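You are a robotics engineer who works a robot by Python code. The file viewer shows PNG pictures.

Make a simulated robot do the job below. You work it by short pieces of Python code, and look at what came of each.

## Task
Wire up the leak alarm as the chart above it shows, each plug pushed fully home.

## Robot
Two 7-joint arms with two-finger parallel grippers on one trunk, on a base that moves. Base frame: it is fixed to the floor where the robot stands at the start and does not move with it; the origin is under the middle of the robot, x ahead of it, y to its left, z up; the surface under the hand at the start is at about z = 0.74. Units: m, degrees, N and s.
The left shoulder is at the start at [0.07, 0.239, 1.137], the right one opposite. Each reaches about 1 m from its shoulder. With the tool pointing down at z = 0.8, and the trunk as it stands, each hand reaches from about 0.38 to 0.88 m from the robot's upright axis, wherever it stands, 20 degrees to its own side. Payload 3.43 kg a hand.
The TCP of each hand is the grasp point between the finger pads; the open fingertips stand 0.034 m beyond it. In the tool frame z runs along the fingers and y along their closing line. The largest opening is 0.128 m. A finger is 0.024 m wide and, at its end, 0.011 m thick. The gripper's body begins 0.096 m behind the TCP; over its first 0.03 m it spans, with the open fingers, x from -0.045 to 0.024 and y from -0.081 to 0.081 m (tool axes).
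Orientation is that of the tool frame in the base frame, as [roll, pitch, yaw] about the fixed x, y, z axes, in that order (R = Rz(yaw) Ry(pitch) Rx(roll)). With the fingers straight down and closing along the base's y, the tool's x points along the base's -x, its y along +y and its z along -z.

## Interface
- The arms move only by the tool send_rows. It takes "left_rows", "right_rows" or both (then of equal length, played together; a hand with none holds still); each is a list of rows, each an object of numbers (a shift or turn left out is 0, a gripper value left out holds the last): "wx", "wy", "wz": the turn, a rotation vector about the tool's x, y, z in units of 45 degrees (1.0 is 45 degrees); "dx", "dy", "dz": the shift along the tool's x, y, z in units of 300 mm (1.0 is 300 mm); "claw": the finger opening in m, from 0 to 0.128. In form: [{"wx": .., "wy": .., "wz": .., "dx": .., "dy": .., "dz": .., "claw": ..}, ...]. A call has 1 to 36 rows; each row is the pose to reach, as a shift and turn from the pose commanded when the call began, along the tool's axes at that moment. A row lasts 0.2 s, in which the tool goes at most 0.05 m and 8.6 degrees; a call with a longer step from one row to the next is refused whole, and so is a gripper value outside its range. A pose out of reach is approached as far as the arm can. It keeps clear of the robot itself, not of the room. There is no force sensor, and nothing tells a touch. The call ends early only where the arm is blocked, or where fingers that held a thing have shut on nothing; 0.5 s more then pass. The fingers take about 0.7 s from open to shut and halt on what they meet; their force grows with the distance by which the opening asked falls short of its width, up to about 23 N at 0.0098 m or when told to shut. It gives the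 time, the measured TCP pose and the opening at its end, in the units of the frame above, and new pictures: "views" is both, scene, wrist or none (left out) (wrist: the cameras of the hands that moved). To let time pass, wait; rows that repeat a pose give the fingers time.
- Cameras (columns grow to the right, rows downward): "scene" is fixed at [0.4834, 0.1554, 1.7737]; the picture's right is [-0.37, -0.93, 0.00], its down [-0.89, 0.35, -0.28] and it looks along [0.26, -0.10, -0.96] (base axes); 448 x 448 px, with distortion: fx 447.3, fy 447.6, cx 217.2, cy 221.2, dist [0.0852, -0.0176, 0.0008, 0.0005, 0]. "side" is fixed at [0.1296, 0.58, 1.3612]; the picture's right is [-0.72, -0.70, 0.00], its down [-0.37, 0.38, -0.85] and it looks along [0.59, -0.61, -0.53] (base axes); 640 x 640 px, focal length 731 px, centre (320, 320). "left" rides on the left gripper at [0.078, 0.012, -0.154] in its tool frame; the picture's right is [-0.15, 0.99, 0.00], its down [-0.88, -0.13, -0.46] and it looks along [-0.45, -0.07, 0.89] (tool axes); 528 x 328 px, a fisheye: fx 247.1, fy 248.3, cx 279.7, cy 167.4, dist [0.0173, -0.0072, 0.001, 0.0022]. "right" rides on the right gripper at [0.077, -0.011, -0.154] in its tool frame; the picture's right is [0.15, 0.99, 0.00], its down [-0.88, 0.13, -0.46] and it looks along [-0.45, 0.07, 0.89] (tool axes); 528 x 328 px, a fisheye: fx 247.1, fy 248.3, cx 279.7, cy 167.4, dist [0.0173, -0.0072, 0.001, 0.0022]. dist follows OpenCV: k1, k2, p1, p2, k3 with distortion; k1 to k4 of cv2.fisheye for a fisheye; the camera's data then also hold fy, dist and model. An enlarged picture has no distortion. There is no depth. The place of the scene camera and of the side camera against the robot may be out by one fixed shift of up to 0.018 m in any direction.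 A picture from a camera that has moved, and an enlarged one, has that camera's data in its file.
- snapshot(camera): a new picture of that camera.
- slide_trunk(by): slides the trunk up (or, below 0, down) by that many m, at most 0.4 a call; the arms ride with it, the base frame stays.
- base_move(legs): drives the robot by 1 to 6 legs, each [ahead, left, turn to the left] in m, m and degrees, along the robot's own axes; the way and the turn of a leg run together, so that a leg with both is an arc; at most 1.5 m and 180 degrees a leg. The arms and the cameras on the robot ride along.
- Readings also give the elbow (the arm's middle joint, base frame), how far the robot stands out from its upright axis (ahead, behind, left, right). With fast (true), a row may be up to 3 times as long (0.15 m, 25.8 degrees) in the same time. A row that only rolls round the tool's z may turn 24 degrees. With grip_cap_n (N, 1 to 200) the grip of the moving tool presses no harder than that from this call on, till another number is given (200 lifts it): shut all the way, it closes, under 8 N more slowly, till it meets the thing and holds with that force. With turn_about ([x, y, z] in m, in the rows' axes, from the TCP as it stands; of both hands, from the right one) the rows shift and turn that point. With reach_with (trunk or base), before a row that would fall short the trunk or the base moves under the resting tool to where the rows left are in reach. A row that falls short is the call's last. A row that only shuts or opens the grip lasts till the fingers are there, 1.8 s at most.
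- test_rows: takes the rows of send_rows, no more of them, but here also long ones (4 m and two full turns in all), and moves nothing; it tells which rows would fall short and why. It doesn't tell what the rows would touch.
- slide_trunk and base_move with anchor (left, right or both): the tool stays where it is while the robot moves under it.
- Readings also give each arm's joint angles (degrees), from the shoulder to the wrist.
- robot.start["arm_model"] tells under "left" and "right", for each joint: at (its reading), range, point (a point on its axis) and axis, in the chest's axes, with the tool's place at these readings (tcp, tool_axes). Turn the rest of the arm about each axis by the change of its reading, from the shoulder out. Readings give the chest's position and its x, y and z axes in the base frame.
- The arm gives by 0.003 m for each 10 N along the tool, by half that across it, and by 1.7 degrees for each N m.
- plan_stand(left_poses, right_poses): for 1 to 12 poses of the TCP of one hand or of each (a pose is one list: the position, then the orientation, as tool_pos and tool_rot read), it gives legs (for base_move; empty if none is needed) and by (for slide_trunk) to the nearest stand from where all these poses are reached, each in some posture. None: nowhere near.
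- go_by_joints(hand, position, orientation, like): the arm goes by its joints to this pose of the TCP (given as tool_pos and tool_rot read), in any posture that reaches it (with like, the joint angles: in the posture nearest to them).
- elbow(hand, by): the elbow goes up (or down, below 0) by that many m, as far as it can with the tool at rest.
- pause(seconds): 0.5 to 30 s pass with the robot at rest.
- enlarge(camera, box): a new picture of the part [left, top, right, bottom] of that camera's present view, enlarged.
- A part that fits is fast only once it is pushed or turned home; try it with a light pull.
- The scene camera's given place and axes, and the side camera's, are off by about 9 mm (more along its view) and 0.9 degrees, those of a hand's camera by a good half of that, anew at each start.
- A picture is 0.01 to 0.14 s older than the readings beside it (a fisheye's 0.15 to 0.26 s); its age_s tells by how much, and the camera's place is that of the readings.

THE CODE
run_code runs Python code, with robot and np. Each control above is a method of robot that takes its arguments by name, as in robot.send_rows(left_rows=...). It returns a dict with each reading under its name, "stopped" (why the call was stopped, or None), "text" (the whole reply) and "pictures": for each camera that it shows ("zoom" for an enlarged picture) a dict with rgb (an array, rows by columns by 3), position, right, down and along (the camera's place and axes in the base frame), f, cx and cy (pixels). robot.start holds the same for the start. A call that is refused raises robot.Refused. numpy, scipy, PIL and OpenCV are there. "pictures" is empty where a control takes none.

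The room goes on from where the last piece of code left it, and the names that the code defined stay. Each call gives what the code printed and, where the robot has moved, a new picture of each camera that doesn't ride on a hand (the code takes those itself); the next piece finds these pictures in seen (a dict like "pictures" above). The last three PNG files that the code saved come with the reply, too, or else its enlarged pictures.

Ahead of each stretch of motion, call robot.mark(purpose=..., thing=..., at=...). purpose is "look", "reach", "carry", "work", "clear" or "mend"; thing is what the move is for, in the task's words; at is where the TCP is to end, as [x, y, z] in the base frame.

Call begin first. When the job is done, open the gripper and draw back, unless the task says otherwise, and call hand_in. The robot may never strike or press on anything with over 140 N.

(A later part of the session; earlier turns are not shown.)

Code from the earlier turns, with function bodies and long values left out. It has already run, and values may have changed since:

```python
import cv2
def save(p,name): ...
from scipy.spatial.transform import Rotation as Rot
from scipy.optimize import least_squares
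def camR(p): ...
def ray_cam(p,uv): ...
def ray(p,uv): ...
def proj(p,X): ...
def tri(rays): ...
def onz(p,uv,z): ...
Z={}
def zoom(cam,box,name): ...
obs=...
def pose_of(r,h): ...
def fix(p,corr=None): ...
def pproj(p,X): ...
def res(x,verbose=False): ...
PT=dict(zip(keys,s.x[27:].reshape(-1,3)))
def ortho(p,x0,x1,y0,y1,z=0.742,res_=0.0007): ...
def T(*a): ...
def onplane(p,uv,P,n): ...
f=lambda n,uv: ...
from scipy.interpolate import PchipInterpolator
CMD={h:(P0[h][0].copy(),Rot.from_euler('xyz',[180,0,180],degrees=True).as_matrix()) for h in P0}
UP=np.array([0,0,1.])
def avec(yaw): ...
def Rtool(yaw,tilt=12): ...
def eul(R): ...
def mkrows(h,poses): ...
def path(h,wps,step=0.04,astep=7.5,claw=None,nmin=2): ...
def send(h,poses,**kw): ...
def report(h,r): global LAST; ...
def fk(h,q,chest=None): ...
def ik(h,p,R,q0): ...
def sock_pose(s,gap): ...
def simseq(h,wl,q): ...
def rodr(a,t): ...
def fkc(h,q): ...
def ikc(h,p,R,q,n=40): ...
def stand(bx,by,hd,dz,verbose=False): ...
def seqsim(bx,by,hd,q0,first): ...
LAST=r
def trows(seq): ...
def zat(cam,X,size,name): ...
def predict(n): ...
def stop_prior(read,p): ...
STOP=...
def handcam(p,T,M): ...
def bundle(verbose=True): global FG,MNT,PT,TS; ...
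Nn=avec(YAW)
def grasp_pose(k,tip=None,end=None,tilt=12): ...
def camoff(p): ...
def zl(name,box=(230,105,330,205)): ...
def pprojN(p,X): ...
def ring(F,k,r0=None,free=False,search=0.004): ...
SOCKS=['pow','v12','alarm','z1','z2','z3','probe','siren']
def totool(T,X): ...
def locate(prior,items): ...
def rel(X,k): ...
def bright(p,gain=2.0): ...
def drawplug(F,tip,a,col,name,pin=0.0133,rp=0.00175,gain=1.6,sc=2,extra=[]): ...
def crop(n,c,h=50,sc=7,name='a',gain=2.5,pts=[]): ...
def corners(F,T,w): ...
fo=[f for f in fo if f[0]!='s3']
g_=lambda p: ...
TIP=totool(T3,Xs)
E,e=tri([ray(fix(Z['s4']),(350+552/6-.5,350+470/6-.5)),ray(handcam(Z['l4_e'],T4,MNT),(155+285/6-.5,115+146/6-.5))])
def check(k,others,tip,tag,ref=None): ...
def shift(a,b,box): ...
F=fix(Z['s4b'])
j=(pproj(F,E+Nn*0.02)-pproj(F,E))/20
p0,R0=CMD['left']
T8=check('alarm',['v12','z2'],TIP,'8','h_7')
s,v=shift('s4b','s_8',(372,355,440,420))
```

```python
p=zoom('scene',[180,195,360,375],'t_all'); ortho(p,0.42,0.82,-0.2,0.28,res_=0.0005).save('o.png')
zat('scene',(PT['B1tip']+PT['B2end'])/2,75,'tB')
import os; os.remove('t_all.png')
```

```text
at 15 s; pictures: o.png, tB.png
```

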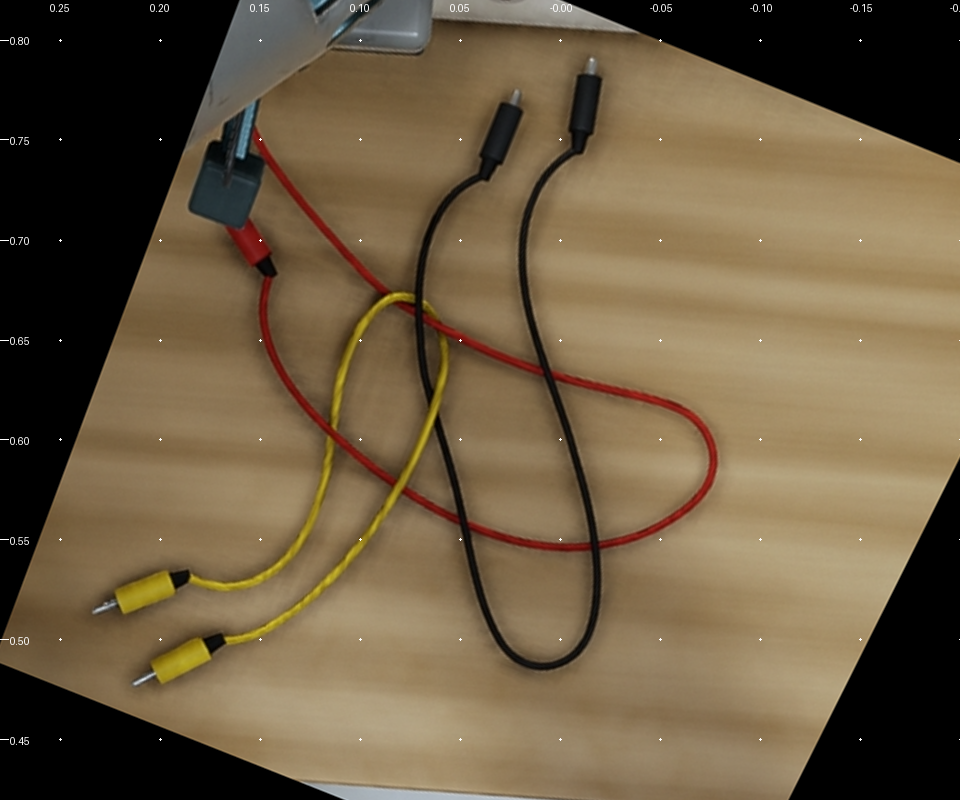

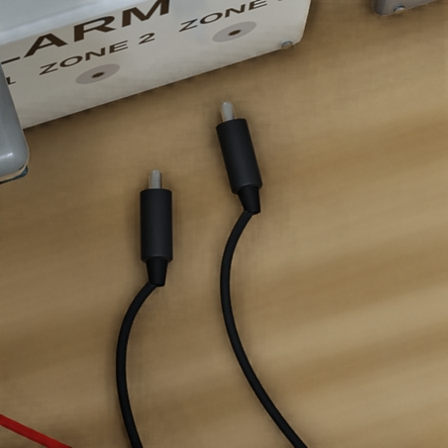

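```python
c=(PT['Y1tip']+PT['Y2end'])/2
zat('side',c,100,'sY'); zat('scene',c,75,'tY'); predict('sY'); predict('tY')
```

```text
sY Y1tip [162.4 413.4]
sY Y2tip [390.1 470.4]
sY Y1end [255.2 175.8]
sY Y2end [476.1 226.2]
tY Y1tip [140.8 244.6]
tY Y2tip [219.2 316.5]
tY Y1end [232.1 135.8]
tY Y2end [312.4 206.4]
at 15 s; pictures: sY.png, tY.png
```

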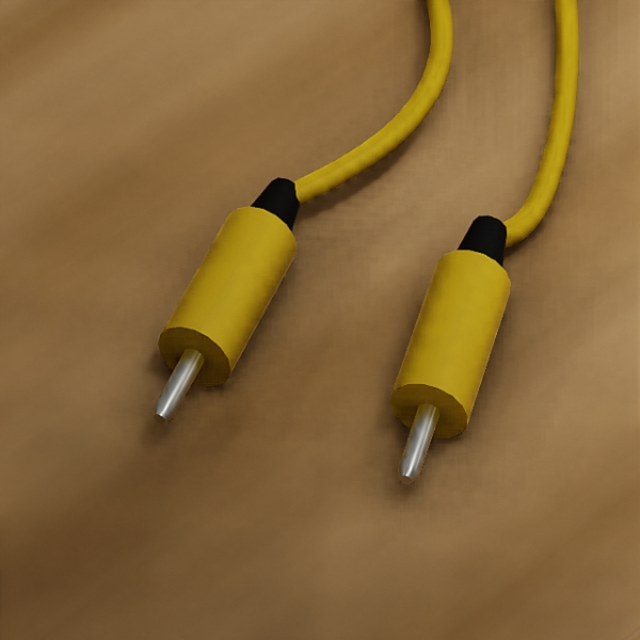

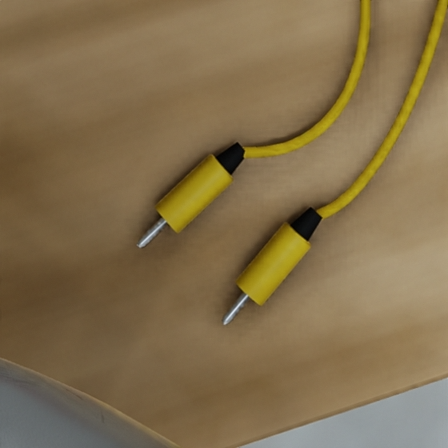

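```python
f4=[f for f in fo if f[0]=='s4']; fo=[f for f in fo if f[0] not in('s4','s2')]
STOP[8]=stop_prior(Z['h_8']['read'],Z['h_8'])
for o in ['v12','z2']:
    Z['l8_'+o]=dict(Z['h_'+o],stop=8); obs[o].append(('l8_'+o,ring(handcam(Z['l8_'+o],T8,MNT),o)[0]))
s1,v1=shift('s4','s_8',(285,400,376,465)); s2_,v2=shift('s4','s_8',(443,340,505,400)); print(s1,v1,s2_,v2)
fo+=[('s_8',8,.0116,1,1,f4[0][5]+s1),('s_8',8,.0116,1,-1,f4[1][5]+s2_)]
bundle()
for k in SOCKS+['R1tip','R2tip','Y1tip','Y2tip','B1tip','B2tip']: print(k,PT[k])
S_=np.array([PT[k] for k in SOCKS]); c=np.polyfit(S_[:,1],S_[:,0],1); YAW=-np.degrees(np.arctan(c[0])); Nn=avec(YAW); Ln=avec(YAW+90); print(YAW)
ZP=PT['alarm'][2]-0.0385; print('plug axis z',ZP,'true-cmd 3',(TS[3][0]-Z['l3']['cmd'][0])*1000,TS[3][0])
def T(*a): return tri([ray(fix(Z[n]),np.array(uv)-0.4) for n,uv in a])
Yt,e1=T(('sY',(406.5,480)),('tY',(225,323))); Yf,e2=T(('sY',(429,411)),('tY',(249,294))); Ye,e3=T(('sY',(488,228)),('tY',(317,212))); print(Yt,Yf,Ye,e1,e2,e3,np.linalg.norm(Yt-Yf),np.linalg.norm(Yt-Ye))
PIN={'B':0.0095,'R':0.014,'Y':0.014}
def grasp_pose(k,tip,end,tilt=12):
    d=tip-end; yaw=np.degrees(np.arctan2(d[1],d[0])); a=avec(yaw)
    p=tip-a*(PIN[k[0]]+0.0235); p[2]=ZP+0.0308
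    return p,Rtool(yaw,tilt),yaw
g=grasp_pose('Y2',Yt,Ye); print(g[0],g[2])
OFF=np.array([-0.002,0.0009,0.0013])
p0,R0=CMD['left']
ps=path('left',[(p0-Nn*0.012+UP*0.03,R0),(p0-Nn*0.10+UP*0.075+Ln*0.01,Rtool(35)),(g[0]-OFF+[0.03,0,0.075],Rtool(103)),(g[0]-OFF+UP*0.03,g[1])]); print(len(ps))
print(robot.test_rows(left_rows=mkrows('left',ps+[(g[0]-OFF,g[1],None),(np.array([0.62,0.04,0.96]),Rtool(55),None),(*sock_pose('probe',0),None)]))['text'])
```

```text
[ -74.9501 -125.8892] 0.6642053723335266 [-76.1304 -64.0691] 0.9316589832305908
v12 s_12 [-1.9494 -1.0869]
v12 t_12 [-1.0688 -1.9094]
v12 l8_v12 [-2.1581 -3.2096]
z2 l8_z2 [-0.6567 -2.4096]
z1 l1_a [1.6508 0.242 ]
Y1tip s_yel [-1.5513 -0.1772]
Y1tip l_yel [-1.8513  0.302 ]
Y1tip r_yel [-0.4815 -1.6411]
Y2tip s_yel [-1.9281 -0.3266]
Y2tip r_yel [-0.3343 -2.509 ]
R2tip s2 [-1.7119 -0.6209]
R2tip l3 [ 0.6498 -1.6292]
Y1end t_yel [1.4167 1.6076]
Y2end t_yel [1.7314 2.3466]
R1end t_red [-0.5829  2.6911]
R2end t_red [-0.0664  2.2326]
B1end s_rb [-1.8534  0.0008]
B1end t_z2 [2.2763 1.176 ]
B2end s_rb [-1.7426  0.0183]
B2end t_z2 [2.4949 1.1288]
f l_f1 [0.3881 4.8993]
f l_f1 [-0.8945  3.5143]
f l_f2 [5.7914 5.5397]
f l_f2 [6.9133 2.8468]
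f r_f1 [1.9078 4.271 ]
f r_f1 [ 0.6365 -2.0727]
f r_f2 [ 2.1288 -1.233 ]
f s_sir [0.7823 3.3649]
f s_sir [-5.6196  0.9879]
f s_LF1 [ 3.6171 -4.7885]
f s_RF [ 5.5834 -2.8199]
f s_RF [ 3.604  -3.4524]
f s_RF [ 4.5403 -4.2866]
f l2_a [5.2637 4.5285]
f l2_a [-0.5608  7.5903]
f l4_e [-1.3972  7.2995]
f l4_e [7.373  5.2919]
f s_8 [22.0185 43.6311]
f s_8 [ 13.6098 -12.0081]
cost 509.2842928533513 mount [ 0.0026  0.0042 -0.0054] [0.5119 0.6624 0.3128] fg [-0.0009  0.0001 -0.0001]
stop 0 [-0.9846  0.8666  0.0345] [-0.1322 -0.1018  0.0757]
stop 1 [ 0.2369 -0.7689  1.9951] [-0.0004 -0.1067 -0.0275]
stop 2 [-0.2476 -1.7    -0.9944] [-0.0413  0.0042  0.017 ]
stop 3 [-0.468  -1.0296  0.454 ] [-0.0364 -0.0165  0.0268]
stop 4 [-1.5695  1.0248  0.2685] [ 0.0171  0.0064 -0.0074]
stop 8 [0.8298 0.9627 0.7268] [ 0.0466  0.1448 -0.1729]
pow [0.8299 0.3143 0.7789]
v12 [0.8225 0.201  0.779 ]
alarm [0.8181 0.1446 0.7789]
z1 [0.8141 0.0885 0.7789]
z2 [0.8104 0.0322 0.7789]
z3 [ 0.8061 -0.0239  0.7789]
probe [ 0.7982 -0.1373  0.7789]
siren [ 0.7893 -0.2628  0.7789]
R1tip [0.7426 0.1447 0.7408]
R2tip [0.7114 0.1713 0.7409]
Y1tip [0.5141 0.2318 0.7419]
Y2tip [0.48   0.2142 0.7417]
B1tip [0.7621 0.0299 0.7406]
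B2tip [ 0.7713 -0.0079  0.7405]
-4.046876927466971
plug axis z 0.7403949555517091 true-cmd 3 [-2.7435 -0.7264  1.373 ] [0.7149 0.1156 0.7776]
[0.4773 0.2133 0.7409] [0.4835 0.2013 0.7418] [0.5012 0.1675 0.7432] [0.0002, 0.0002] [0.0003, 0.0003] [0.0002, 0.0002] 0.013459277348797318 0.051721791207336644
[0.4947 0.18   0.7712] 117.5552355366094
18
left hand would fall short: row 20, 21 (row 20: joint 2, 5 at its end (1 is at the shoulder); short by 0.179 m and 42.0 degrees; another posture of the arm reaches the last pose; with reach_with the robot looks for a place from which the rows are in reach)
at 15 s; pictures: scene, side
```

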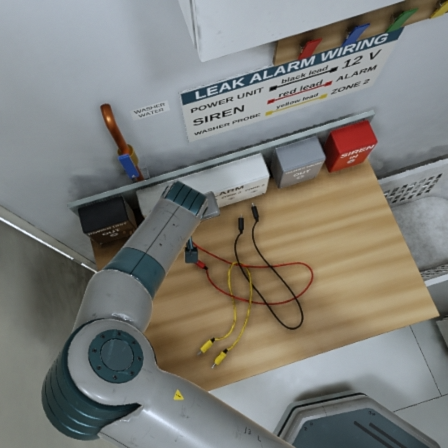

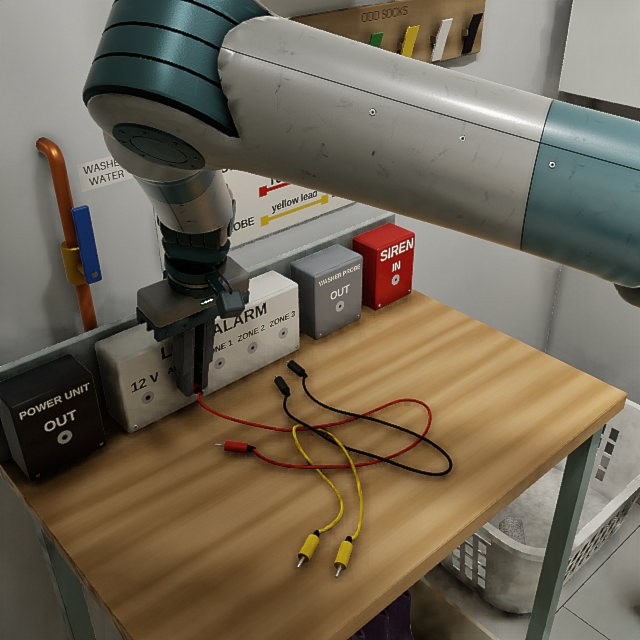

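```python
fo=[f for f in fo if f[0]!='s_8']
fo+=[('s_8',8,.0116,1,1,f4[0][5]+s2_+[-0.6,-0.8]),('s_8',8,.0116,1,-1,f4[1][5]+s2_)]
bundle()
for k in SOCKS+['R1tip','R2tip','Y1tip','Y2tip','B1tip','B2tip']: print(k,PT[k])
S_=np.array([PT[k] for k in SOCKS]); c=np.polyfit(S_[:,1],S_[:,0],1); YAW=-np.degrees(np.arctan(c[0])); Nn=avec(YAW); Ln=avec(YAW+90); print(YAW)
ZP=PT['alarm'][2]-0.0385; print('plug axis z',ZP,'true-cmd 3',(TS[3][0]-Z['l3']['cmd'][0])*1000,TS[3][0])
Yt,e1=T(('sY',(406.5,480)),('tY',(225,323))); Yf,e2=T(('sY',(429,411)),('tY',(249,294))); Ye,e3=T(('sY',(488,228)),('tY',(317,212))); print(Yt,Yf,Ye)
g=grasp_pose('Y2',Yt,Ye); print(g[0],g[2])
CH=np.array(LAST['chest position']); CC=Rot.from_euler('z',-54.9,degrees=True).as_matrix()
def family(p,R,q0,span=70):
    p=CC.T@(p-CH);R=CC.T@R; q,e,P,s=ikc('left',p,R,q0,30); out=[]
    for sg in (1,-1):
        qq=q.copy(); prev=None; L=[]
        for i in range(span):
            for it in range(4):
                a,b,P,J=fkc('left',qq); qq=qq-np.linalg.pinv(J)@np.r_[a-p,0.3*cv2.Rodrigues(b@R.T)[0].ravel()]
            L.append((qq.copy(),CH+CC@P[3])); nv=np.linalg.svd(J)[2][-1]
            nv=nv*(sg if prev is None else np.sign(nv@prev)); prev=nv; qq=qq+nv*4
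        out=L[::-1]+out[1:] if sg<0 else L
    return out
for q,el in family(g[0],g[1],[20,125,-75,135,85,-40,190],40)[::3]: print(q.round(0),el)
```

```text
v12 l8_v12 [-1.5943 -1.7022]
z2 l8_z2 [-1.5809 -1.1171]
z1 l1_a [1.5769 0.2532]
Y1end l_yel [2.0666 0.9335]
Y1end r_yel [-0.7028  1.9772]
Y2end t_yel [0.8966 1.878 ]
Y2end l_yel [2.5641 1.7626]
R1end t_red [-0.8624  2.5524]
R2end t_red [-0.3716  2.1903]
B1end s_rb [-1.5331 -0.0224]
B1end t_z2 [2.1009 0.7947]
B2end t_z2 [2.3241 0.8017]
f l_f1 [3.6277 2.0142]
f l_f1 [2.5931 1.2453]
f l_f2 [2.5116 2.8522]
f l_f2 [3.9509 0.9213]
f r_f1 [0.3833 2.9877]
f l2_a [2.2961 2.3189]
f l2_a [2.2217 4.3548]
f l4_e [2.7044 3.8977]
f l4_e [3.036  3.1885]
f s_8 [15.5406  5.4793]
f s_8 [13.9841  6.3261]
cost 143.6598738966945 mount [ 0.0041  0.0049 -0.0095] [0.4392 0.5678 0.3514] fg [-0.0006  0.0009  0.    ]
stop 0 [-0.0071 -0.3606 -0.5741] [ 0.0136 -0.0438  0.0888]
stop 1 [-0.0614 -0.3728  1.3706] [ 0.0169 -0.0596 -0.0193]
stop 2 [-0.2258 -0.0008 -1.0951] [-0.0209  0.0064  0.0337]
stop 3 [-0.3721  0.6445  0.5523] [-0.0294 -0.0148  0.0446]
stop 4 [-1.1476 -0.0093  0.1667] [-0.0034  0.0049  0.0115]
stop 8 [ 1.1161  0.0164 -0.0551] [-0.0642  0.0389 -0.1784]
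pow [0.8273 0.3125 0.7838]
v12 [0.8196 0.2001 0.7839]
alarm [0.8153 0.1441 0.7838]
z1 [0.8114 0.0883 0.7838]
z2 [0.8076 0.0324 0.7838]
z3 [ 0.8034 -0.0236  0.7839]
probe [ 0.7954 -0.1365  0.7838]
siren [ 0.7864 -0.2613  0.7838]
R1tip [0.7405 0.1443 0.7458]
R2tip [0.7095 0.1709 0.7458]
Y1tip [0.5136 0.2317 0.7461]
Y2tip [0.4797 0.2142 0.7458]
B1tip [0.7597 0.03   0.7457]
B2tip [ 0.7688 -0.0075  0.7457]
-4.086592173177055
plug axis z 0.7453441240367853 true-cmd 3 [-2.6476  0.9477  1.4713] [0.715  0.1173 0.7777]
[0.4771 0.2132 0.745 ] [0.4832 0.2013 0.7458] [0.5007 0.1675 0.7472]
[0.4943 0.1799 0.7761] 117.42910196175511
[ 166.  158. -120.  136.   24. -151.  132.] [0.3042 0.2206 0.758 ]
[ 163.  156. -121.  136.   32. -149.  140.] [0.3024 0.2445 0.769 ]
[ 159.  154. -122.  136.   39. -146.  148.] [0.3014 0.2704 0.7835]
[ 154.  151. -124.  136.   46. -142.  155.] [0.3018 0.2984 0.8025]
[ 149.  148. -125.  136.   52. -137.  162.] [0.304  0.3277 0.8269]
[ 143.  145. -126.  136.   57. -131.  168.] [0.3087 0.3566 0.8571]
[ 137.  141. -127.  136.   61. -124.  173.] [0.3161 0.3832 0.8926]
[ 130.  137. -127.  136.   64. -117.  177.] [0.3263 0.4054 0.932 ]
[ 122.  133. -127.  136.   67. -110.  181.] [0.3388 0.4219 0.9735]
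[ 115.  129. -125.  136.   69. -103.  184.] [0.3531 0.4321 1.0152]
[ 106.  126. -123.  136.   70.  -96.  186.] [0.3684 0.4363 1.0555]
[  98.  123. -120.  136.   72.  -89.  189.] [0.384  0.4351 1.0931]
[  89.  120. -116.  136.   72.  -83.  191.] [0.3993 0.4297 1.1271]
[  80.  118. -112.  136.   73.  -77.  192.] [0.4139 0.4211 1.1575]
[  70.  117. -107.  136.   73.  -72.  194.] [0.4278 0.4101 1.1844]
[  61.  116. -102.  136.   73.  -67.  196.] [0.4409 0.3972 1.2084]
[ 52. 115. -96. 136.  73. -62. 197.] [0.4535 0.3826 1.2299]
[ 42. 115. -91. 136.  73. -57. 199.] [0.4657 0.3665 1.2494]
[ 33. 115. -85. 136.  73. -53. 201.] [0.4777 0.3486 1.2673]
[ 24. 116. -79. 136.  73. -48. 203.] [0.4896 0.3287 1.2838]
[ 14. 117. -74. 136.  72. -43. 205.] [0.5017 0.3063 1.299 ]
[  5. 118. -69. 136.  71. -38. 207.] [0.5138 0.2811 1.3126]
[ -4. 120. -65. 136.  69. -33. 211.] [0.5259 0.2531 1.3243]
[-12. 122. -61. 136.  65. -27. 215.] [0.5375 0.223  1.3332]
[-19. 124. -58. 136.  61. -22. 221.] [0.5476 0.1934 1.3389]
[-25. 126. -57. 136.  55. -18. 228.] [0.5555 0.1674 1.3415]
[-29. 128. -55. 136.  48. -16. 236.] [0.5612 0.1466 1.3421]
at 15 s; pictures: none, as the robot has not moved
```

```python
fo=[f for f in fo if f[0]!='s_8']; dd=np.array([Z['s_8']['cx']-Z['s4']['cx'],Z['s_8']['cy']-Z['s4']['cy']]); print(dd)
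fo+=[('s_8',8,.0116,1,1,f4[0][5]+s2_+dd+[-0.6,-0.8]),('s_8',8,.0116,1,-1,f4[1][5]+s2_+dd)]
bundle()
for k in SOCKS+['R1tip','R2tip','Y1tip','Y2tip','B1tip','B2tip']: print(k,PT[k])
S_=np.array([PT[k] for k in SOCKS]); c=np.polyfit(S_[:,1],S_[:,0],1); YAW=-np.degrees(np.arctan(c[0])); Nn=avec(YAW); Ln=avec(YAW+90); print(YAW)
ZP=PT['alarm'][2]-0.0385; print('plug axis z',ZP,'true-cmd 3',(TS[3][0]-Z['l3']['cmd'][0])*1000,TS[3][0])
Yt,e1=T(('sY',(406.5,480)),('tY',(225,323))); Yf,e2=T(('sY',(429,411)),('tY',(249,294))); Ye,e3=T(('sY',(488,228)),('tY',(317,212))); print(Yt,Yf,Ye)
g=grasp_pose('Y2',Yt,Ye); print(g[0],g[2])
for q,el in family(g[0],g[1],[-30,135,-55,135,55,-15,220],60)[::5]: print(q.round(0),el)
```

```text
[24.  8.]
Y1end l_yel [1.8739 0.5868]
Y1end r_yel [-0.5863  2.1205]
Y2end t_yel [0.8347 1.6729]
Y2end l_yel [2.3479 1.3928]
R1end t_red [-0.8571  2.5191]
R2end t_red [-0.3557  2.3041]
R2end l_rb [-0.9467 -1.7306]
R2end l3 [-0.4781  1.702 ]
B1end t_z2 [2.0398 0.6863]
B2end t_z2 [2.3073 0.7033]
f s_RF [ 2.0204 -0.2786]
cost 40.20215676509297 mount [ 0.004   0.005  -0.0099] [0.4251 0.6507 0.343 ] fg [-0.0004  0.001   0.    ]
stop 0 [ 0.1088 -0.1006 -0.5356] [-0.031  -0.0223  0.0265]
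stop 1 [-0.2902 -0.3418  0.9944] [ 0.0295 -0.0267 -0.035 ]
stop 2 [ 0.2039 -0.0428 -1.0718] [-0.007   0.0055  0.0129]
stop 3 [0.0065 0.6192 0.5691] [-0.0211 -0.0128  0.0331]
stop 4 [-1.2437  0.0364  0.1854] [-0.0273  0.0071  0.0105]
stop 8 [ 0.4517 -0.3499  0.0513] [ 0.0255 -0.0019 -0.0362]
pow [0.8279 0.3132 0.7842]
v12 [0.8197 0.2006 0.7842]
alarm [0.8157 0.1446 0.7842]
z1 [0.8117 0.0887 0.7842]
z2 [0.8078 0.0327 0.7842]
z3 [ 0.8037 -0.0231  0.7842]
probe [ 0.7957 -0.136   0.7842]
siren [ 0.7866 -0.2608  0.7842]
R1tip [0.741  0.1449 0.7461]
R2tip [0.7099 0.1715 0.746 ]
Y1tip [0.514  0.2322 0.746 ]
Y2tip [0.48   0.2147 0.7456]
B1tip [0.7602 0.0305 0.746 ]
B2tip [ 0.7692 -0.0071  0.7459]
-4.107699886220957
plug axis z 0.7456843993409926 true-cmd 3 [-2.269   0.9224  1.4881] [0.7153 0.1173 0.7777]
[0.4773 0.2138 0.7448] [0.4835 0.2019 0.7456] [0.501  0.1681 0.7471]
[0.4946 0.1805 0.7765] 117.41988986569581
[ 182.  165. -112.  136.  -17. -152.   89.] [0.3232 0.1094 0.7317]
[ 177.  163. -115.  136.   -4. -153.  103.] [0.3155 0.1454 0.736 ]
[ 172.  161. -117.  136.    9. -153.  117.] [0.3095 0.18   0.744 ]
[ 167.  158. -119.  136.   22. -151.  130.] [0.3049 0.2161 0.7563]
[ 161.  155. -121.  136.   35. -148.  144.] [0.302  0.2564 0.7754]
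[ 154.  151. -124.  136.   46. -141.  156.] [0.3021 0.3022 0.8054]
[ 144.  146. -126.  136.   56. -132.  166.] [0.3075 0.3509 0.8505]
[ 134.  139. -127.  136.   63. -121.  175.] [0.3203 0.3942 0.9104]
[ 121.  133. -126.  136.   67. -109.  181.] [0.3402 0.4237 0.9789]
[ 108.  127. -124.  136.   70.  -97.  186.] [0.3648 0.4361 1.0476]
[  94.  122. -118.  136.   72.  -86.  189.] [0.3906 0.4334 1.1094]
[  78.  118. -111.  136.   73.  -76.  193.] [0.4152 0.4201 1.1614]
[  63.  116. -103.  136.   73.  -68.  195.] [0.4378 0.4002 1.2041]
[ 47. 115. -94. 136.  74. -60. 198.] [0.4587 0.3756 1.2397]
[ 32. 115. -84. 136.  73. -52. 201.] [0.4788 0.3462 1.2702]
[ 16. 117. -75. 136.  72. -44. 204.] [0.4989 0.311  1.2967]
[  1. 119. -67. 136.  70. -35. 209.] [0.5192 0.2682 1.319 ]
[-13. 122. -61. 136.  65. -27. 216.] [0.5387 0.2187 1.3348]
[-24. 126. -57. 136.  56. -19. 227.] [0.5539 0.172  1.3417]
[-30. 129. -55. 136.  44. -14. 240.] [0.563  0.1386 1.3424]
[-35. 131. -54. 136.  31. -12. 254.] [0.5685 0.1158 1.3409]
[-38. 132. -54. 136.  18. -11. 268.] [0.5721 0.0987 1.3388]
[-40. 133. -54. 136.   4. -10. 283.] [0.575  0.084  1.3363]
[-43. 135. -53. 136. -10. -10. 297.] [0.5775 0.0699 1.3333]
at 15 s; pictures: none, as the robot has not moved
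```

```python
def Rlean(yaw,lx,ly): return Rot.from_rotvec(np.radians([ly,-lx,0])).as_matrix()@Rtool(yaw,0)
def W(p,yaw,lean=None,tilt=12):
    l=avec(yaw)[:2]*tilt if lean is None else np.array(lean,float); return np.r_[p,yaw,l]
def cur(yaw_near):
    p,R=CMD['left']; z=R[:,2]; t=np.degrees(np.arccos(-z[2])); l=z[:2]/max(1e-9,np.linalg.norm(z[:2]))*t
    R0=Rot.from_rotvec(np.radians([l[1],-l[0],0])).as_matrix().T@R; y=np.degrees(np.arctan2(-R0[1,0],-R0[0,0])); y+=360*round((yaw_near-y)/360)
    return np.r_[p,y,l]
def path2(y0,wl,step=0.035,astep=8.0,claw=None,soft=True):
    V=np.array([cur(y0)]+wl); d=np.diff(V,axis=0)
    L=np.r_[0,np.cumsum(np.maximum(np.linalg.norm(d[:,:3],axis=1)/step,np.linalg.norm(d[:,3:],axis=1)/astep))]
    f=PchipInterpolator(L,V); u=np.linspace(0,L[-1],600); D=f(u); dd=np.diff(D,axis=0)
    S=np.r_[0,np.cumsum(np.maximum(np.linalg.norm(dd[:,:3],axis=1)/step,np.linalg.norm(dd[:,3:],axis=1)/astep))]
    head=[0.5]; tail=[0.6,0.25,0.04] if soft else [0.5]
    n=max(0,int(np.ceil(S[-1]-sum(head)-sum(tail)))); v=np.array(head+[1]*n+tail); s=np.cumsum(v)/v.sum()*S[-1]
    Q=f(np.interp(s,S,u)); Q[-1]=V[-1]; n=len(Q)
    cl=[None]*n if claw is None else list(np.interp(np.arange(1,n+1),[0,max(1,n*0.6)],claw))
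    return [(q[:3],Rlean(*q[3:]),c) for q,c in zip(Q,cl)]
print(np.abs(Rlean(30,*(avec(30)[:2]*12))-Rtool(30)).max())
def simj(ps,q=None,every=4):
    q=np.array(LAST['left_joint angles'] if q is None else q,float)
    for i,(p,R,_) in enumerate(ps):
        q,e,P,s=ikc('left',CC.T@(p-CH),CC.T@R,q,4)
        if i%every==0 or i==len(ps)-1: print(i,p,q.round(0),CH+CC@P[3],round(s,3))
    return q
p0,R0=CMD['left']; gy=g[2]-360; gp=g[0]-OFF
ps=path2(-4,[W(p0-Nn*0.012+UP*0.026,YAW-3),W([0.70,0.15,0.875],-65,(7,4)),W([0.56,0.17,0.865],-170,(-2,9)),W(gp+UP*0.03,gy)]); print(len(ps))
q=simj(ps)
keep=CMD['left']; CMD['left']=(gp,g[1])
TIPn=Rtool(0).T@np.array([0.0375,0,-0.0308]); tp=PT['probe']-Nn*0.008-Rtool(YAW)@TIPn-OFF
cw=[W(gp+[-0.003,-0.008,0.035],gy+14,(-5,10)),W([0.465,0.08,0.865],-178,(-2,9)),W([0.51,-0.06,0.875],-125,(2,7)),W([0.61,-0.135,0.86],-70,(7,4)),W(tp-Nn*0.025+UP*0.006,YAW-8,(11.5,-0.5)),W(tp,YAW)]
ps2=path2(gy,cw); CMD['left']=keep; print(len(ps2)); simj([(gp,g[1],None)]+ps2,q)
print(robot.test_rows(left_rows=mkrows('left',ps[1::2]+[(gp,g[1],None)]+ps2[1::2]+[(tp+Nn*0.03,Rtool(YAW),None)]))['text'])
```

```text
2.220446049250313e-16
34
0 [0.7875 0.1457 0.8295] [ 19. 111. -59.  98.  98. -42.  44.] [0.5168 0.3089 1.2608] 0.084
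4 [0.7362 0.1481 0.868 ] [ 22. 117. -60. 107.  98. -46.  19.] [0.4893 0.3174 1.3041] 0.09
8 [0.6988 0.1501 0.875 ] [ 22. 120. -60. 113.  97. -49.  -8.] [0.4797 0.3194 1.3169] 0.097
12 [0.6552 0.1548 0.874 ] [ 23. 122. -62. 119.  95. -51. -35.] [0.4685 0.3235 1.3279] 0.098
16 [0.6119 0.1615 0.8713] [ 24. 124. -64. 125.  94. -52. -63.] [0.4579 0.3274 1.3369] 0.098
20 [0.5728 0.168  0.867 ] [ 25. 125. -67. 130.  93. -52. -91.] [0.45   0.3304 1.3429] 0.097
24 [0.5407 0.1729 0.8569] [  25.  125.  -69.  134.   90.  -51. -119.] [0.449  0.3312 1.3431] 0.094
28 [0.5133 0.177  0.8299] [  23.  123.  -73.  136.   83.  -49. -144.] [0.4627 0.3275 1.3303] 0.088
32 [0.4968 0.1795 0.8055] [  21.  120.  -75.  137.   78.  -47. -161.] [0.4779 0.3221 1.3157] 0.084
33 [0.4966 0.1796 0.8052] [  21.  120.  -75.  137.   78.  -47. -161.] [0.4782 0.322  1.3155] 0.083
33
0 [0.4966 0.1796 0.7752] [  20.  116.  -77.  136.   73.  -46. -157.] [0.4946 0.3209 1.2881] 0.083
4 [0.4865 0.1554 0.8309] [  25.  121.  -72.  142.   79.  -52. -131.] [0.4652 0.3322 1.3197] 0.089
8 [0.4658 0.0922 0.8626] [ 28. 116. -59. 149.  82. -64. -87.] [0.4842 0.3307 1.2907] 0.097
12 [0.4792 0.0097 0.872 ] [ 28.  99. -41. 147.  86. -84. -46.] [0.5441 0.2971 1.1909] 0.081
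16 [ 0.5153 -0.0677  0.8749] [  33.   80.  -34.  138.   84. -103.  -12.] [0.5802 0.2323 1.0753] 0.092
20 [ 0.5709 -0.1215  0.8675] [  37.   71.  -34.  127.   77. -109.   12.] [0.5893 0.1852 1.03  ] 0.12
24 [ 0.6322 -0.1347  0.8541] [  35.   70.  -32.  119.   70. -106.   33.] [0.5875 0.184  1.0221] 0.123
28 [ 0.6927 -0.1324  0.831 ] [ 31.  70. -28. 110.  65. -99.  55.] [0.5822 0.1936 1.0159] 0.118
32 [ 0.7513 -0.1336  0.8139] [ 30.  68. -26. 100.  61. -95.  68.] [0.5811 0.1824 1.0006] 0.12
33 [ 0.7523 -0.1336  0.8137] [ 30.  68. -26. 100.  61. -95.  68.] [0.5811 0.182  1.0003] 0.12
left hand would fall short: row 21, 22, 23, 24, 25, 26, 27, 28, 29, 30, 31, 32, 33 (row 21: joint 2, 4 at its end (1 is at the shoulder); short by 0.024 m and 10.0 degrees; another posture of the arm reaches the last pose; with reach_with the robot looks for a place from which the rows are in reach)
at 15 s; pictures: scene, side
```

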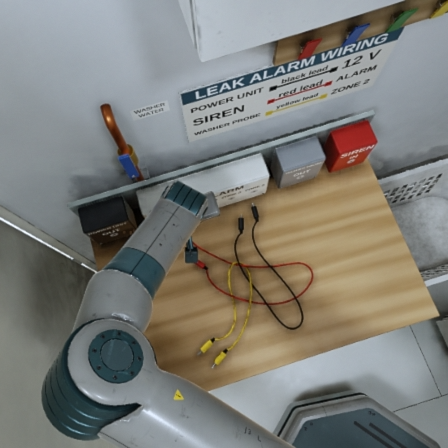

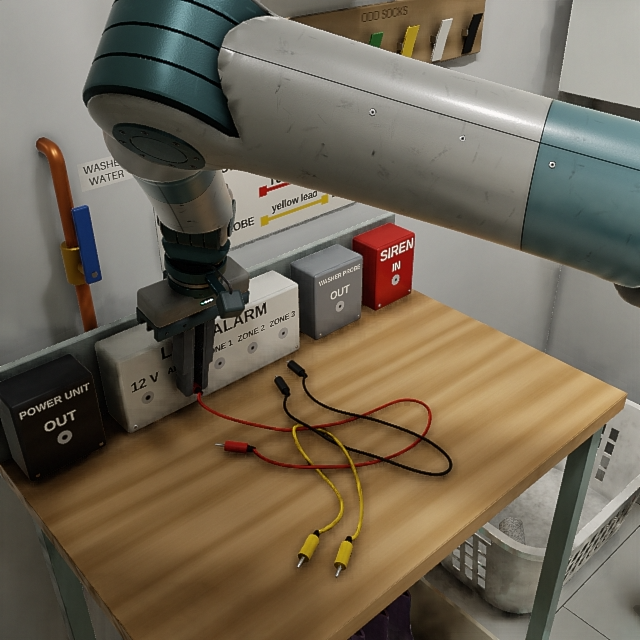

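```python
keep=CMD['left']; CMD['left']=(gp,g[1])
def carryY(gp,gy,tp): return [W(gp+[0.004,-0.008,0.04],gy+14,(-6,10)),W([0.535,0.08,0.905],-178,(-7,6)),W([0.575,-0.035,0.915],-125,(-2,5)),W([0.65,-0.11,0.885],-70,(6,3)),W(tp-Nn*0.025+UP*0.008,YAW-8,(11.5,-0.5)),W(tp,YAW)]
ps2=path2(gy,carryY(gp,gy,tp)); CMD['left']=keep; print(len(ps2)); simj([(gp,g[1],None)]+ps2,q)
print(robot.test_rows(left_rows=mkrows('left',ps[1::2]+[(gp,g[1],None)]+ps2[1::2]+[(tp+Nn*0.03,Rtool(YAW),None)]))['text'])
```

```text
33
0 [0.4966 0.1796 0.7752] [  20.  116.  -77.  136.   73.  -46. -157.] [0.4946 0.3209 1.2881] 0.083
4 [0.5075 0.1548 0.8468] [  24.  123.  -69.  137.   89.  -52. -140.] [0.4597 0.329  1.3323] 0.093
8 [0.5309 0.0913 0.9017] [  23.  122.  -52.  135.  103.  -60. -110.] [0.4656 0.3196 1.3373] 0.109
12 [0.5529 0.0218 0.9122] [ 13. 116. -33. 131. 104. -66. -71.] [0.51   0.2867 1.3122] 0.097
16 [ 0.5794 -0.0422  0.9147] [ -5. 112. -10. 127. 100. -70. -32.] [0.5491 0.2442 1.2877] 0.078
20 [ 0.6218 -0.0911  0.8995] [-24. 116.   3. 121.  98. -63.   1.] [0.5701 0.1857 1.2998] 0.111
24 [ 0.6644 -0.1163  0.8747] [-33. 119.   7. 115.  94. -56.  33.] [0.5816 0.1478 1.2997] 0.106
28 [ 0.7016 -0.1278  0.8383] [-41. 120.   9. 109.  90. -50.  64.] [0.5932 0.1262 1.282 ] 0.094
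32 [ 0.7513 -0.1336  0.814 ] [-49. 120.  12. 100.  91. -45.  81.] [0.6028 0.1102 1.2609] 0.086
33 [ 0.7523 -0.1336  0.8137] [-49. 120.  12. 100.  92. -45.  81.] [0.603  0.1099 1.2606] 0.086
left hand would fall short: row 21, 22, 23 (row 21: joint 2, 7 at its end (1 is at the shoulder); short by 0.013 m and 4.0 degrees; another posture of the arm reaches the last pose; with reach_with the robot looks for a place from which the rows are in reach)
at 15 s; pictures: scene, side
```

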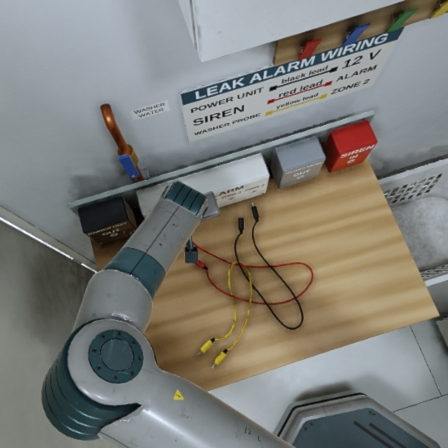

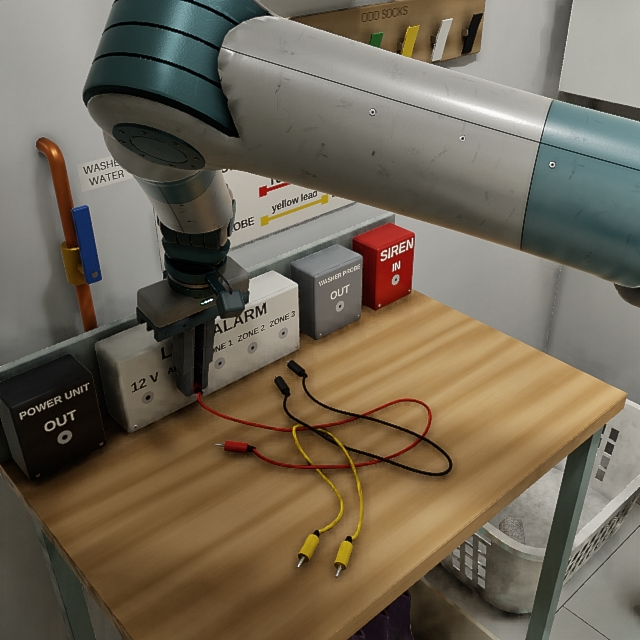

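```python
def carryY(gp,gy,tp,a=0): return [W(gp+[0.002,-0.012,0.04],gy+20+a/2,(-4,11)),W([0.53,0.085,0.885],-165+a,(-4,7)),W([0.575,-0.03,0.905],-115+a,(-1,5)),W([0.65,-0.11,0.88],-65+a/2,(6,3)),W(tp-Nn*0.025+UP*0.008,YAW-8,(11.5,-0.5)),W(tp,YAW)]
for a in (0,15):
    keep=CMD['left']; CMD['left']=(gp,g[1]); ps2=path2(gy,carryY(gp,gy,tp,a)); CMD['left']=keep
    print(a,len(ps2),robot.test_rows(left_rows=mkrows('left',ps[1::2]+[(gp,g[1],None)]+ps2[1::2][:17]+[(tp+Nn*0.03,Rtool(YAW),None)]))['text'])
```

```text
0 33 left hand would fall short: row 22, 23 (row 22: joint 2, 5, 7 at its end (1 is at the shoulder); short by 0.029 m and 13.0 degrees; another posture of the arm reaches the last pose; with reach_with the robot looks for a place from which the rows are in reach)
15 33 left hand would fall short: row 22, 23, 29, 30, 31, 32, 33, 34, 35 (row 22: joint 2, 5, 7 at its end (1 is at the shoulder); short by 0.021 m and 12.0 degrees; another posture of the arm reaches the last pose; with reach_with the robot looks for a place from which the rows are in reach)
at 15 s; pictures: scene, side
```

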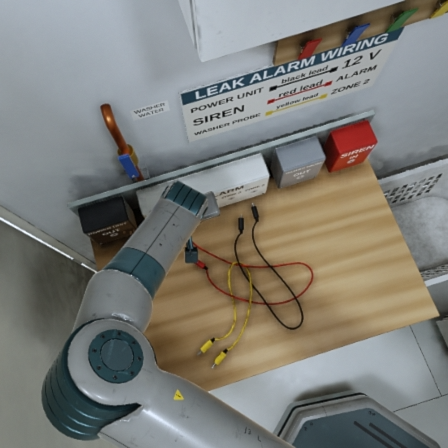

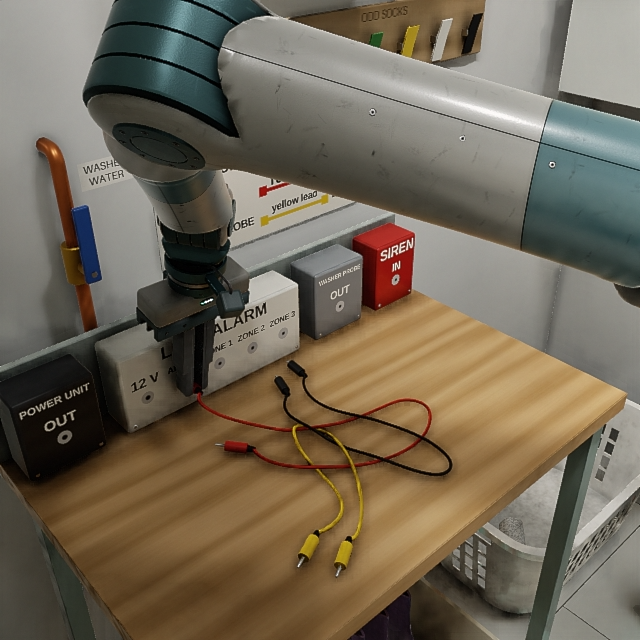

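```python
def mkrows(h,poses):
    p0,R0=CMD[h]; rows=[]; prev=np.zeros(3)
    for p,R,c in poses:
        d=R0.T@(p-p0)/0.3; w=np.degrees(Rot.from_matrix(R0.T@R).as_rotvec()); n=np.linalg.norm(w)
        if n>1e-6:
            w2=w*(n-360)/n
            if np.linalg.norm(w2-prev)<np.linalg.norm(w-prev): w=w2
        prev=w; w=w/45
        r=dict(dx=d[0],dy=d[1],dz=d[2],wx=w[0],wy=w[1],wz=w[2]); r={k:float(v) for k,v in r.items()}
        if c is not None: r['claw']=float(c)
        rows.append(r)
    return rows
for a in (-10,0):
    keep=CMD['left']; CMD['left']=(gp,g[1]); ps2=path2(gy,carryY(gp,gy,tp,a)); CMD['left']=keep
    print(a,len(ps2),robot.test_rows(left_rows=mkrows('left',ps[1::2]+[(gp,g[1],None)]+ps2[1::2][:17]+[(tp+Nn*0.03,Rtool(YAW),None)]))['text'])
rw=mkrows('left',ps); w=np.array([[r['wx'],r['wy'],r['wz']] for r in rw])*45; print(np.linalg.norm(np.diff(w,axis=0),axis=1).max(),w[-1])
```

```text
-10 33 every row is in reach
0 33 every row is in reach
8.444125020154607 [ 49.5826   0.     233.2676]
at 15 s; pictures: scene, side
```

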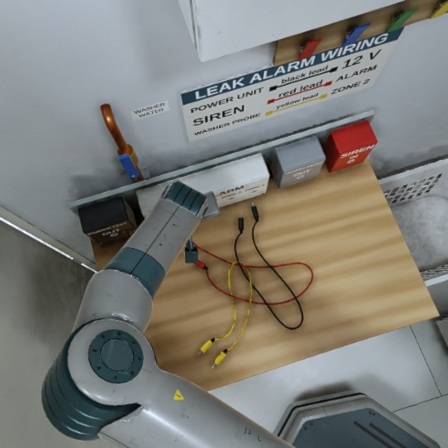

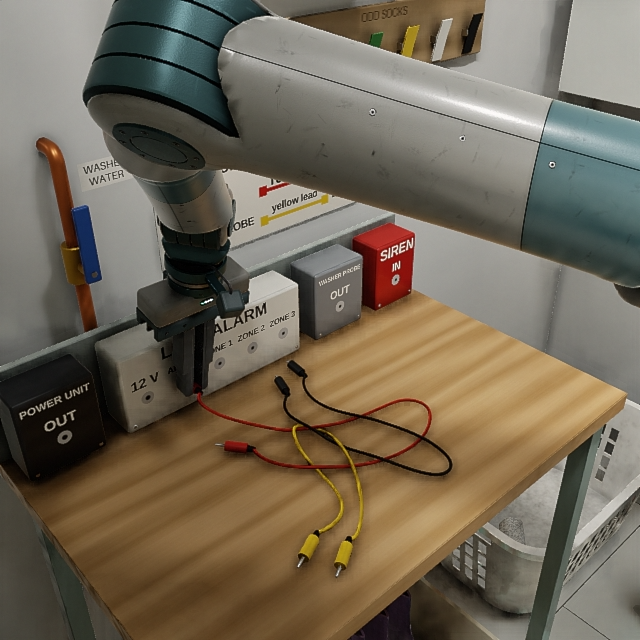

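```python
CMD['left']=(CMD['left'][0]+[-0.0021,0.0009,0.0013],Rot.from_euler('z',0.2,degrees=True).as_matrix()@CMD['left'][1]); OFF=np.zeros(3)
fl=lambda v:[float(x) for x in v]
p0,R0=CMD['left']; gp=g[0].copy()
robot.mark(purpose='clear',thing='red plug in the ALARM socket',at=fl(p0))
send('left',[(p0,R0,0.032)])
robot.mark(purpose='reach',thing='plug of the yellow lead',at=fl(gp))
ps=path2(-4,[W(p0-Nn*0.010+UP*0.026,YAW-2),W([0.70,0.15,0.875],-65,(7,4)),W([0.56,0.17,0.865],-170,(-2,9)),W(gp+UP*0.03,gy)]); print(len(ps))
r=send('left',ps)
p=zl('l9',(220,70,340,190)); ST=camoff(p)
zat('side',gp-[0,0,0.012],100,'s9')
zat('side',PT['alarm']-Nn*0.015,70,'sA')
Fh=handcam(p,ST,MNT); print(pproj(Fh,Yt),pproj(Fh,Ye),corners(fix(Z['s9']),ST,0.032))
```

```text
t 16.0 stopped None cmd [0.7917 0.1461 0.8151] read-cmd mm [-0.5716 -0.5848  1.3253] rot [0.1  0.09 0.12] w 0.0314
  joints [18.6, 109.8, -59.0, 97.2, 97.1, -41.7, 46.2] elbow [0.5223, 0.3041, 1.2559] out [0.558, 0.299, 0.825, 0.489] chest [-0.0381, -0.0316, 1.1371]
34
t 23.1 stopped None cmd [0.4946 0.1805 0.8065] read-cmd mm [0.5124 0.2313 1.8156] rot [ 0.09  0.05 -0.12] w 0.0314
  joints [21.5, 121.3, -76.0, 138.3, 77.7, -46.5, -161.2] elbow [0.4716, 0.3244, 1.3193] out [0.558, 0.299, 0.695, 0.488] chest [-0.0368, -0.0319, 1.1355]
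avg read-cmd [0.7246 0.488  1.2409] [-0.0048  0.1168 -0.0255]
[251.405  390.2667] [216.8383 210.0865] [array([424.5124, 290.6285]), array([224.0845, 246.2347])]
at 23 s; pictures: scene, side, l9.png, s9.png, sA.png
```

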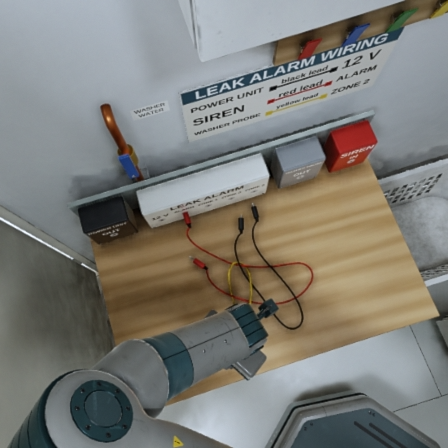

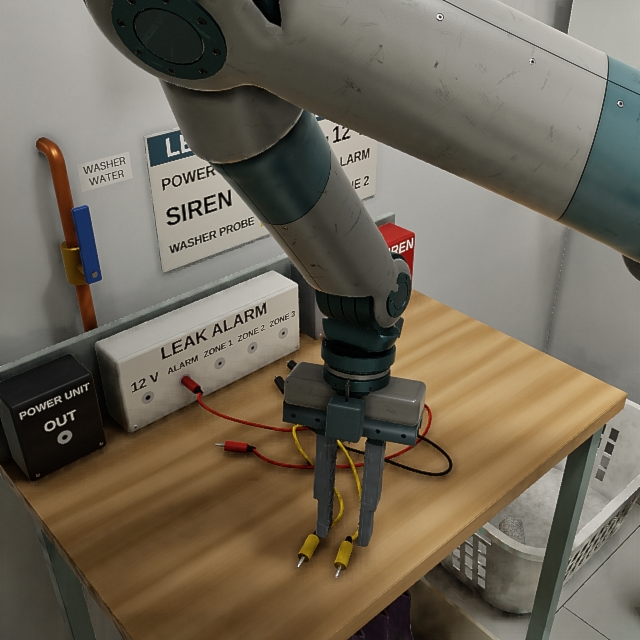

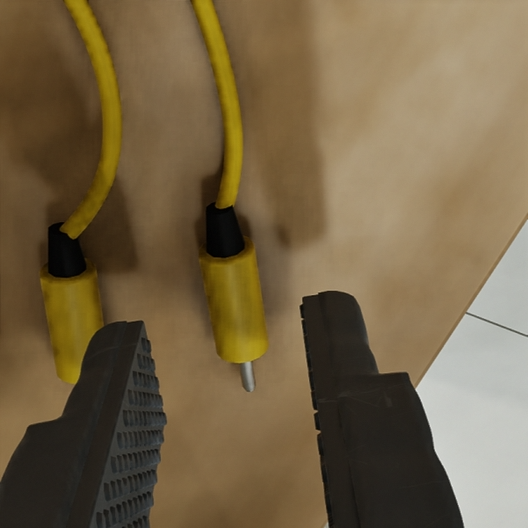

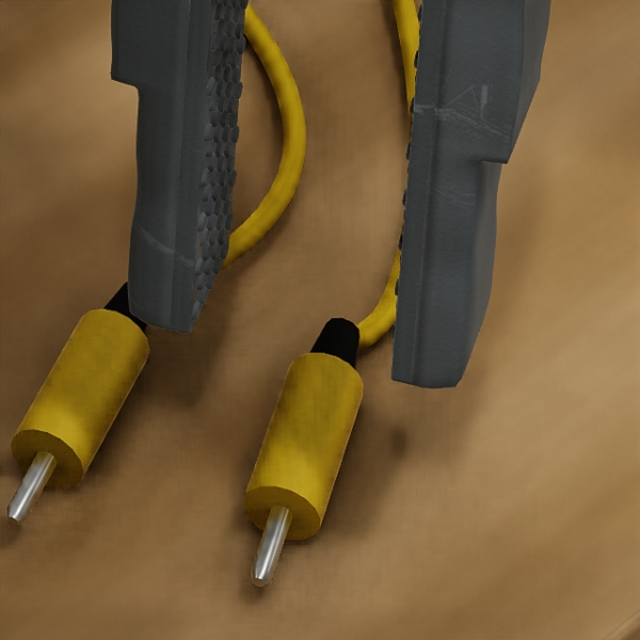

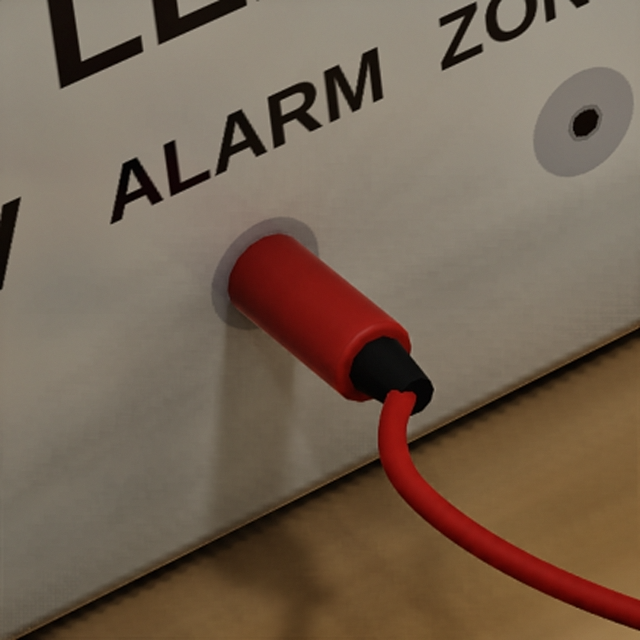

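```python
def fcorner(w,sx,sy): return np.array([sx*(0.012+FG[0]),sy*(w/2+FG[1]),0.034+FG[2]])
def locate2(prior,hand=[],ext=[]):
    mk=lambda d:(prior[0]+d[:3],Rot.from_rotvec(d[3:]).as_matrix()@prior[1])
    def res(d):
        T_=mk(d); r=[pproj(handcam(Z[n],T_,MNT),X)-(np.array(u)-.4) for n,X,u in hand]+[pproj(fix(Z[n]),T_[0]+T_[1]@x)-(np.array(u)-.4) for n,x,u in ext]
        return np.r_[np.concatenate(r)/1.5,d[:3]/0.0009,d[3:]/np.radians(0.08)]
    s=least_squares(res,np.zeros(6),x_scale=0.001); T_=mk(s.x); print(s.fun[:-6].round(1),'true-cmd',((T_[0]-CMD['left'][0])*1000).round(2)); return T_
T9=locate2(ST,[('l9',Yt,(250.5,391))],[('s9',fcorner(.0314,-1,1),(392,380)),('s9',fcorner(.0314,-1,-1),(191,331))])
OFF=T9[0]-CMD['left'][0]
tp=gp-OFF
r=send('left',[(tp+UP*h,g[1],None) for h in (0.02,0.009,0.002,0)]+[(tp,g[1],0.0)])
p=zl('l10'); ST=camoff(p)
zat('side',gp-[0,0,0.022],100,'s10')
```

```text
[-0.4  0.1  0.2 -1.1 -0.6  1. ] true-cmd [0.23 0.35 1.  ]
t 24.7 stopped None cmd [0.4944 0.1801 0.7755] read-cmd mm [-0.1608  0.0779  2.2137] rot [0.04 0.13 0.  ] w 0.0117
  joints [20.6, 116.9, -78.1, 136.5, 72.7, -45.7, -157.3] elbow [0.4897, 0.3194, 1.2926] out [0.558, 0.299, 0.709, 0.488] chest [-0.0369, -0.0318, 1.1355]
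avg read-cmd [0.3945 0.1222 1.3536] [-0.029   0.2196  0.0726]
at 25 s; pictures: scene, side, l10.png, s10.png
```

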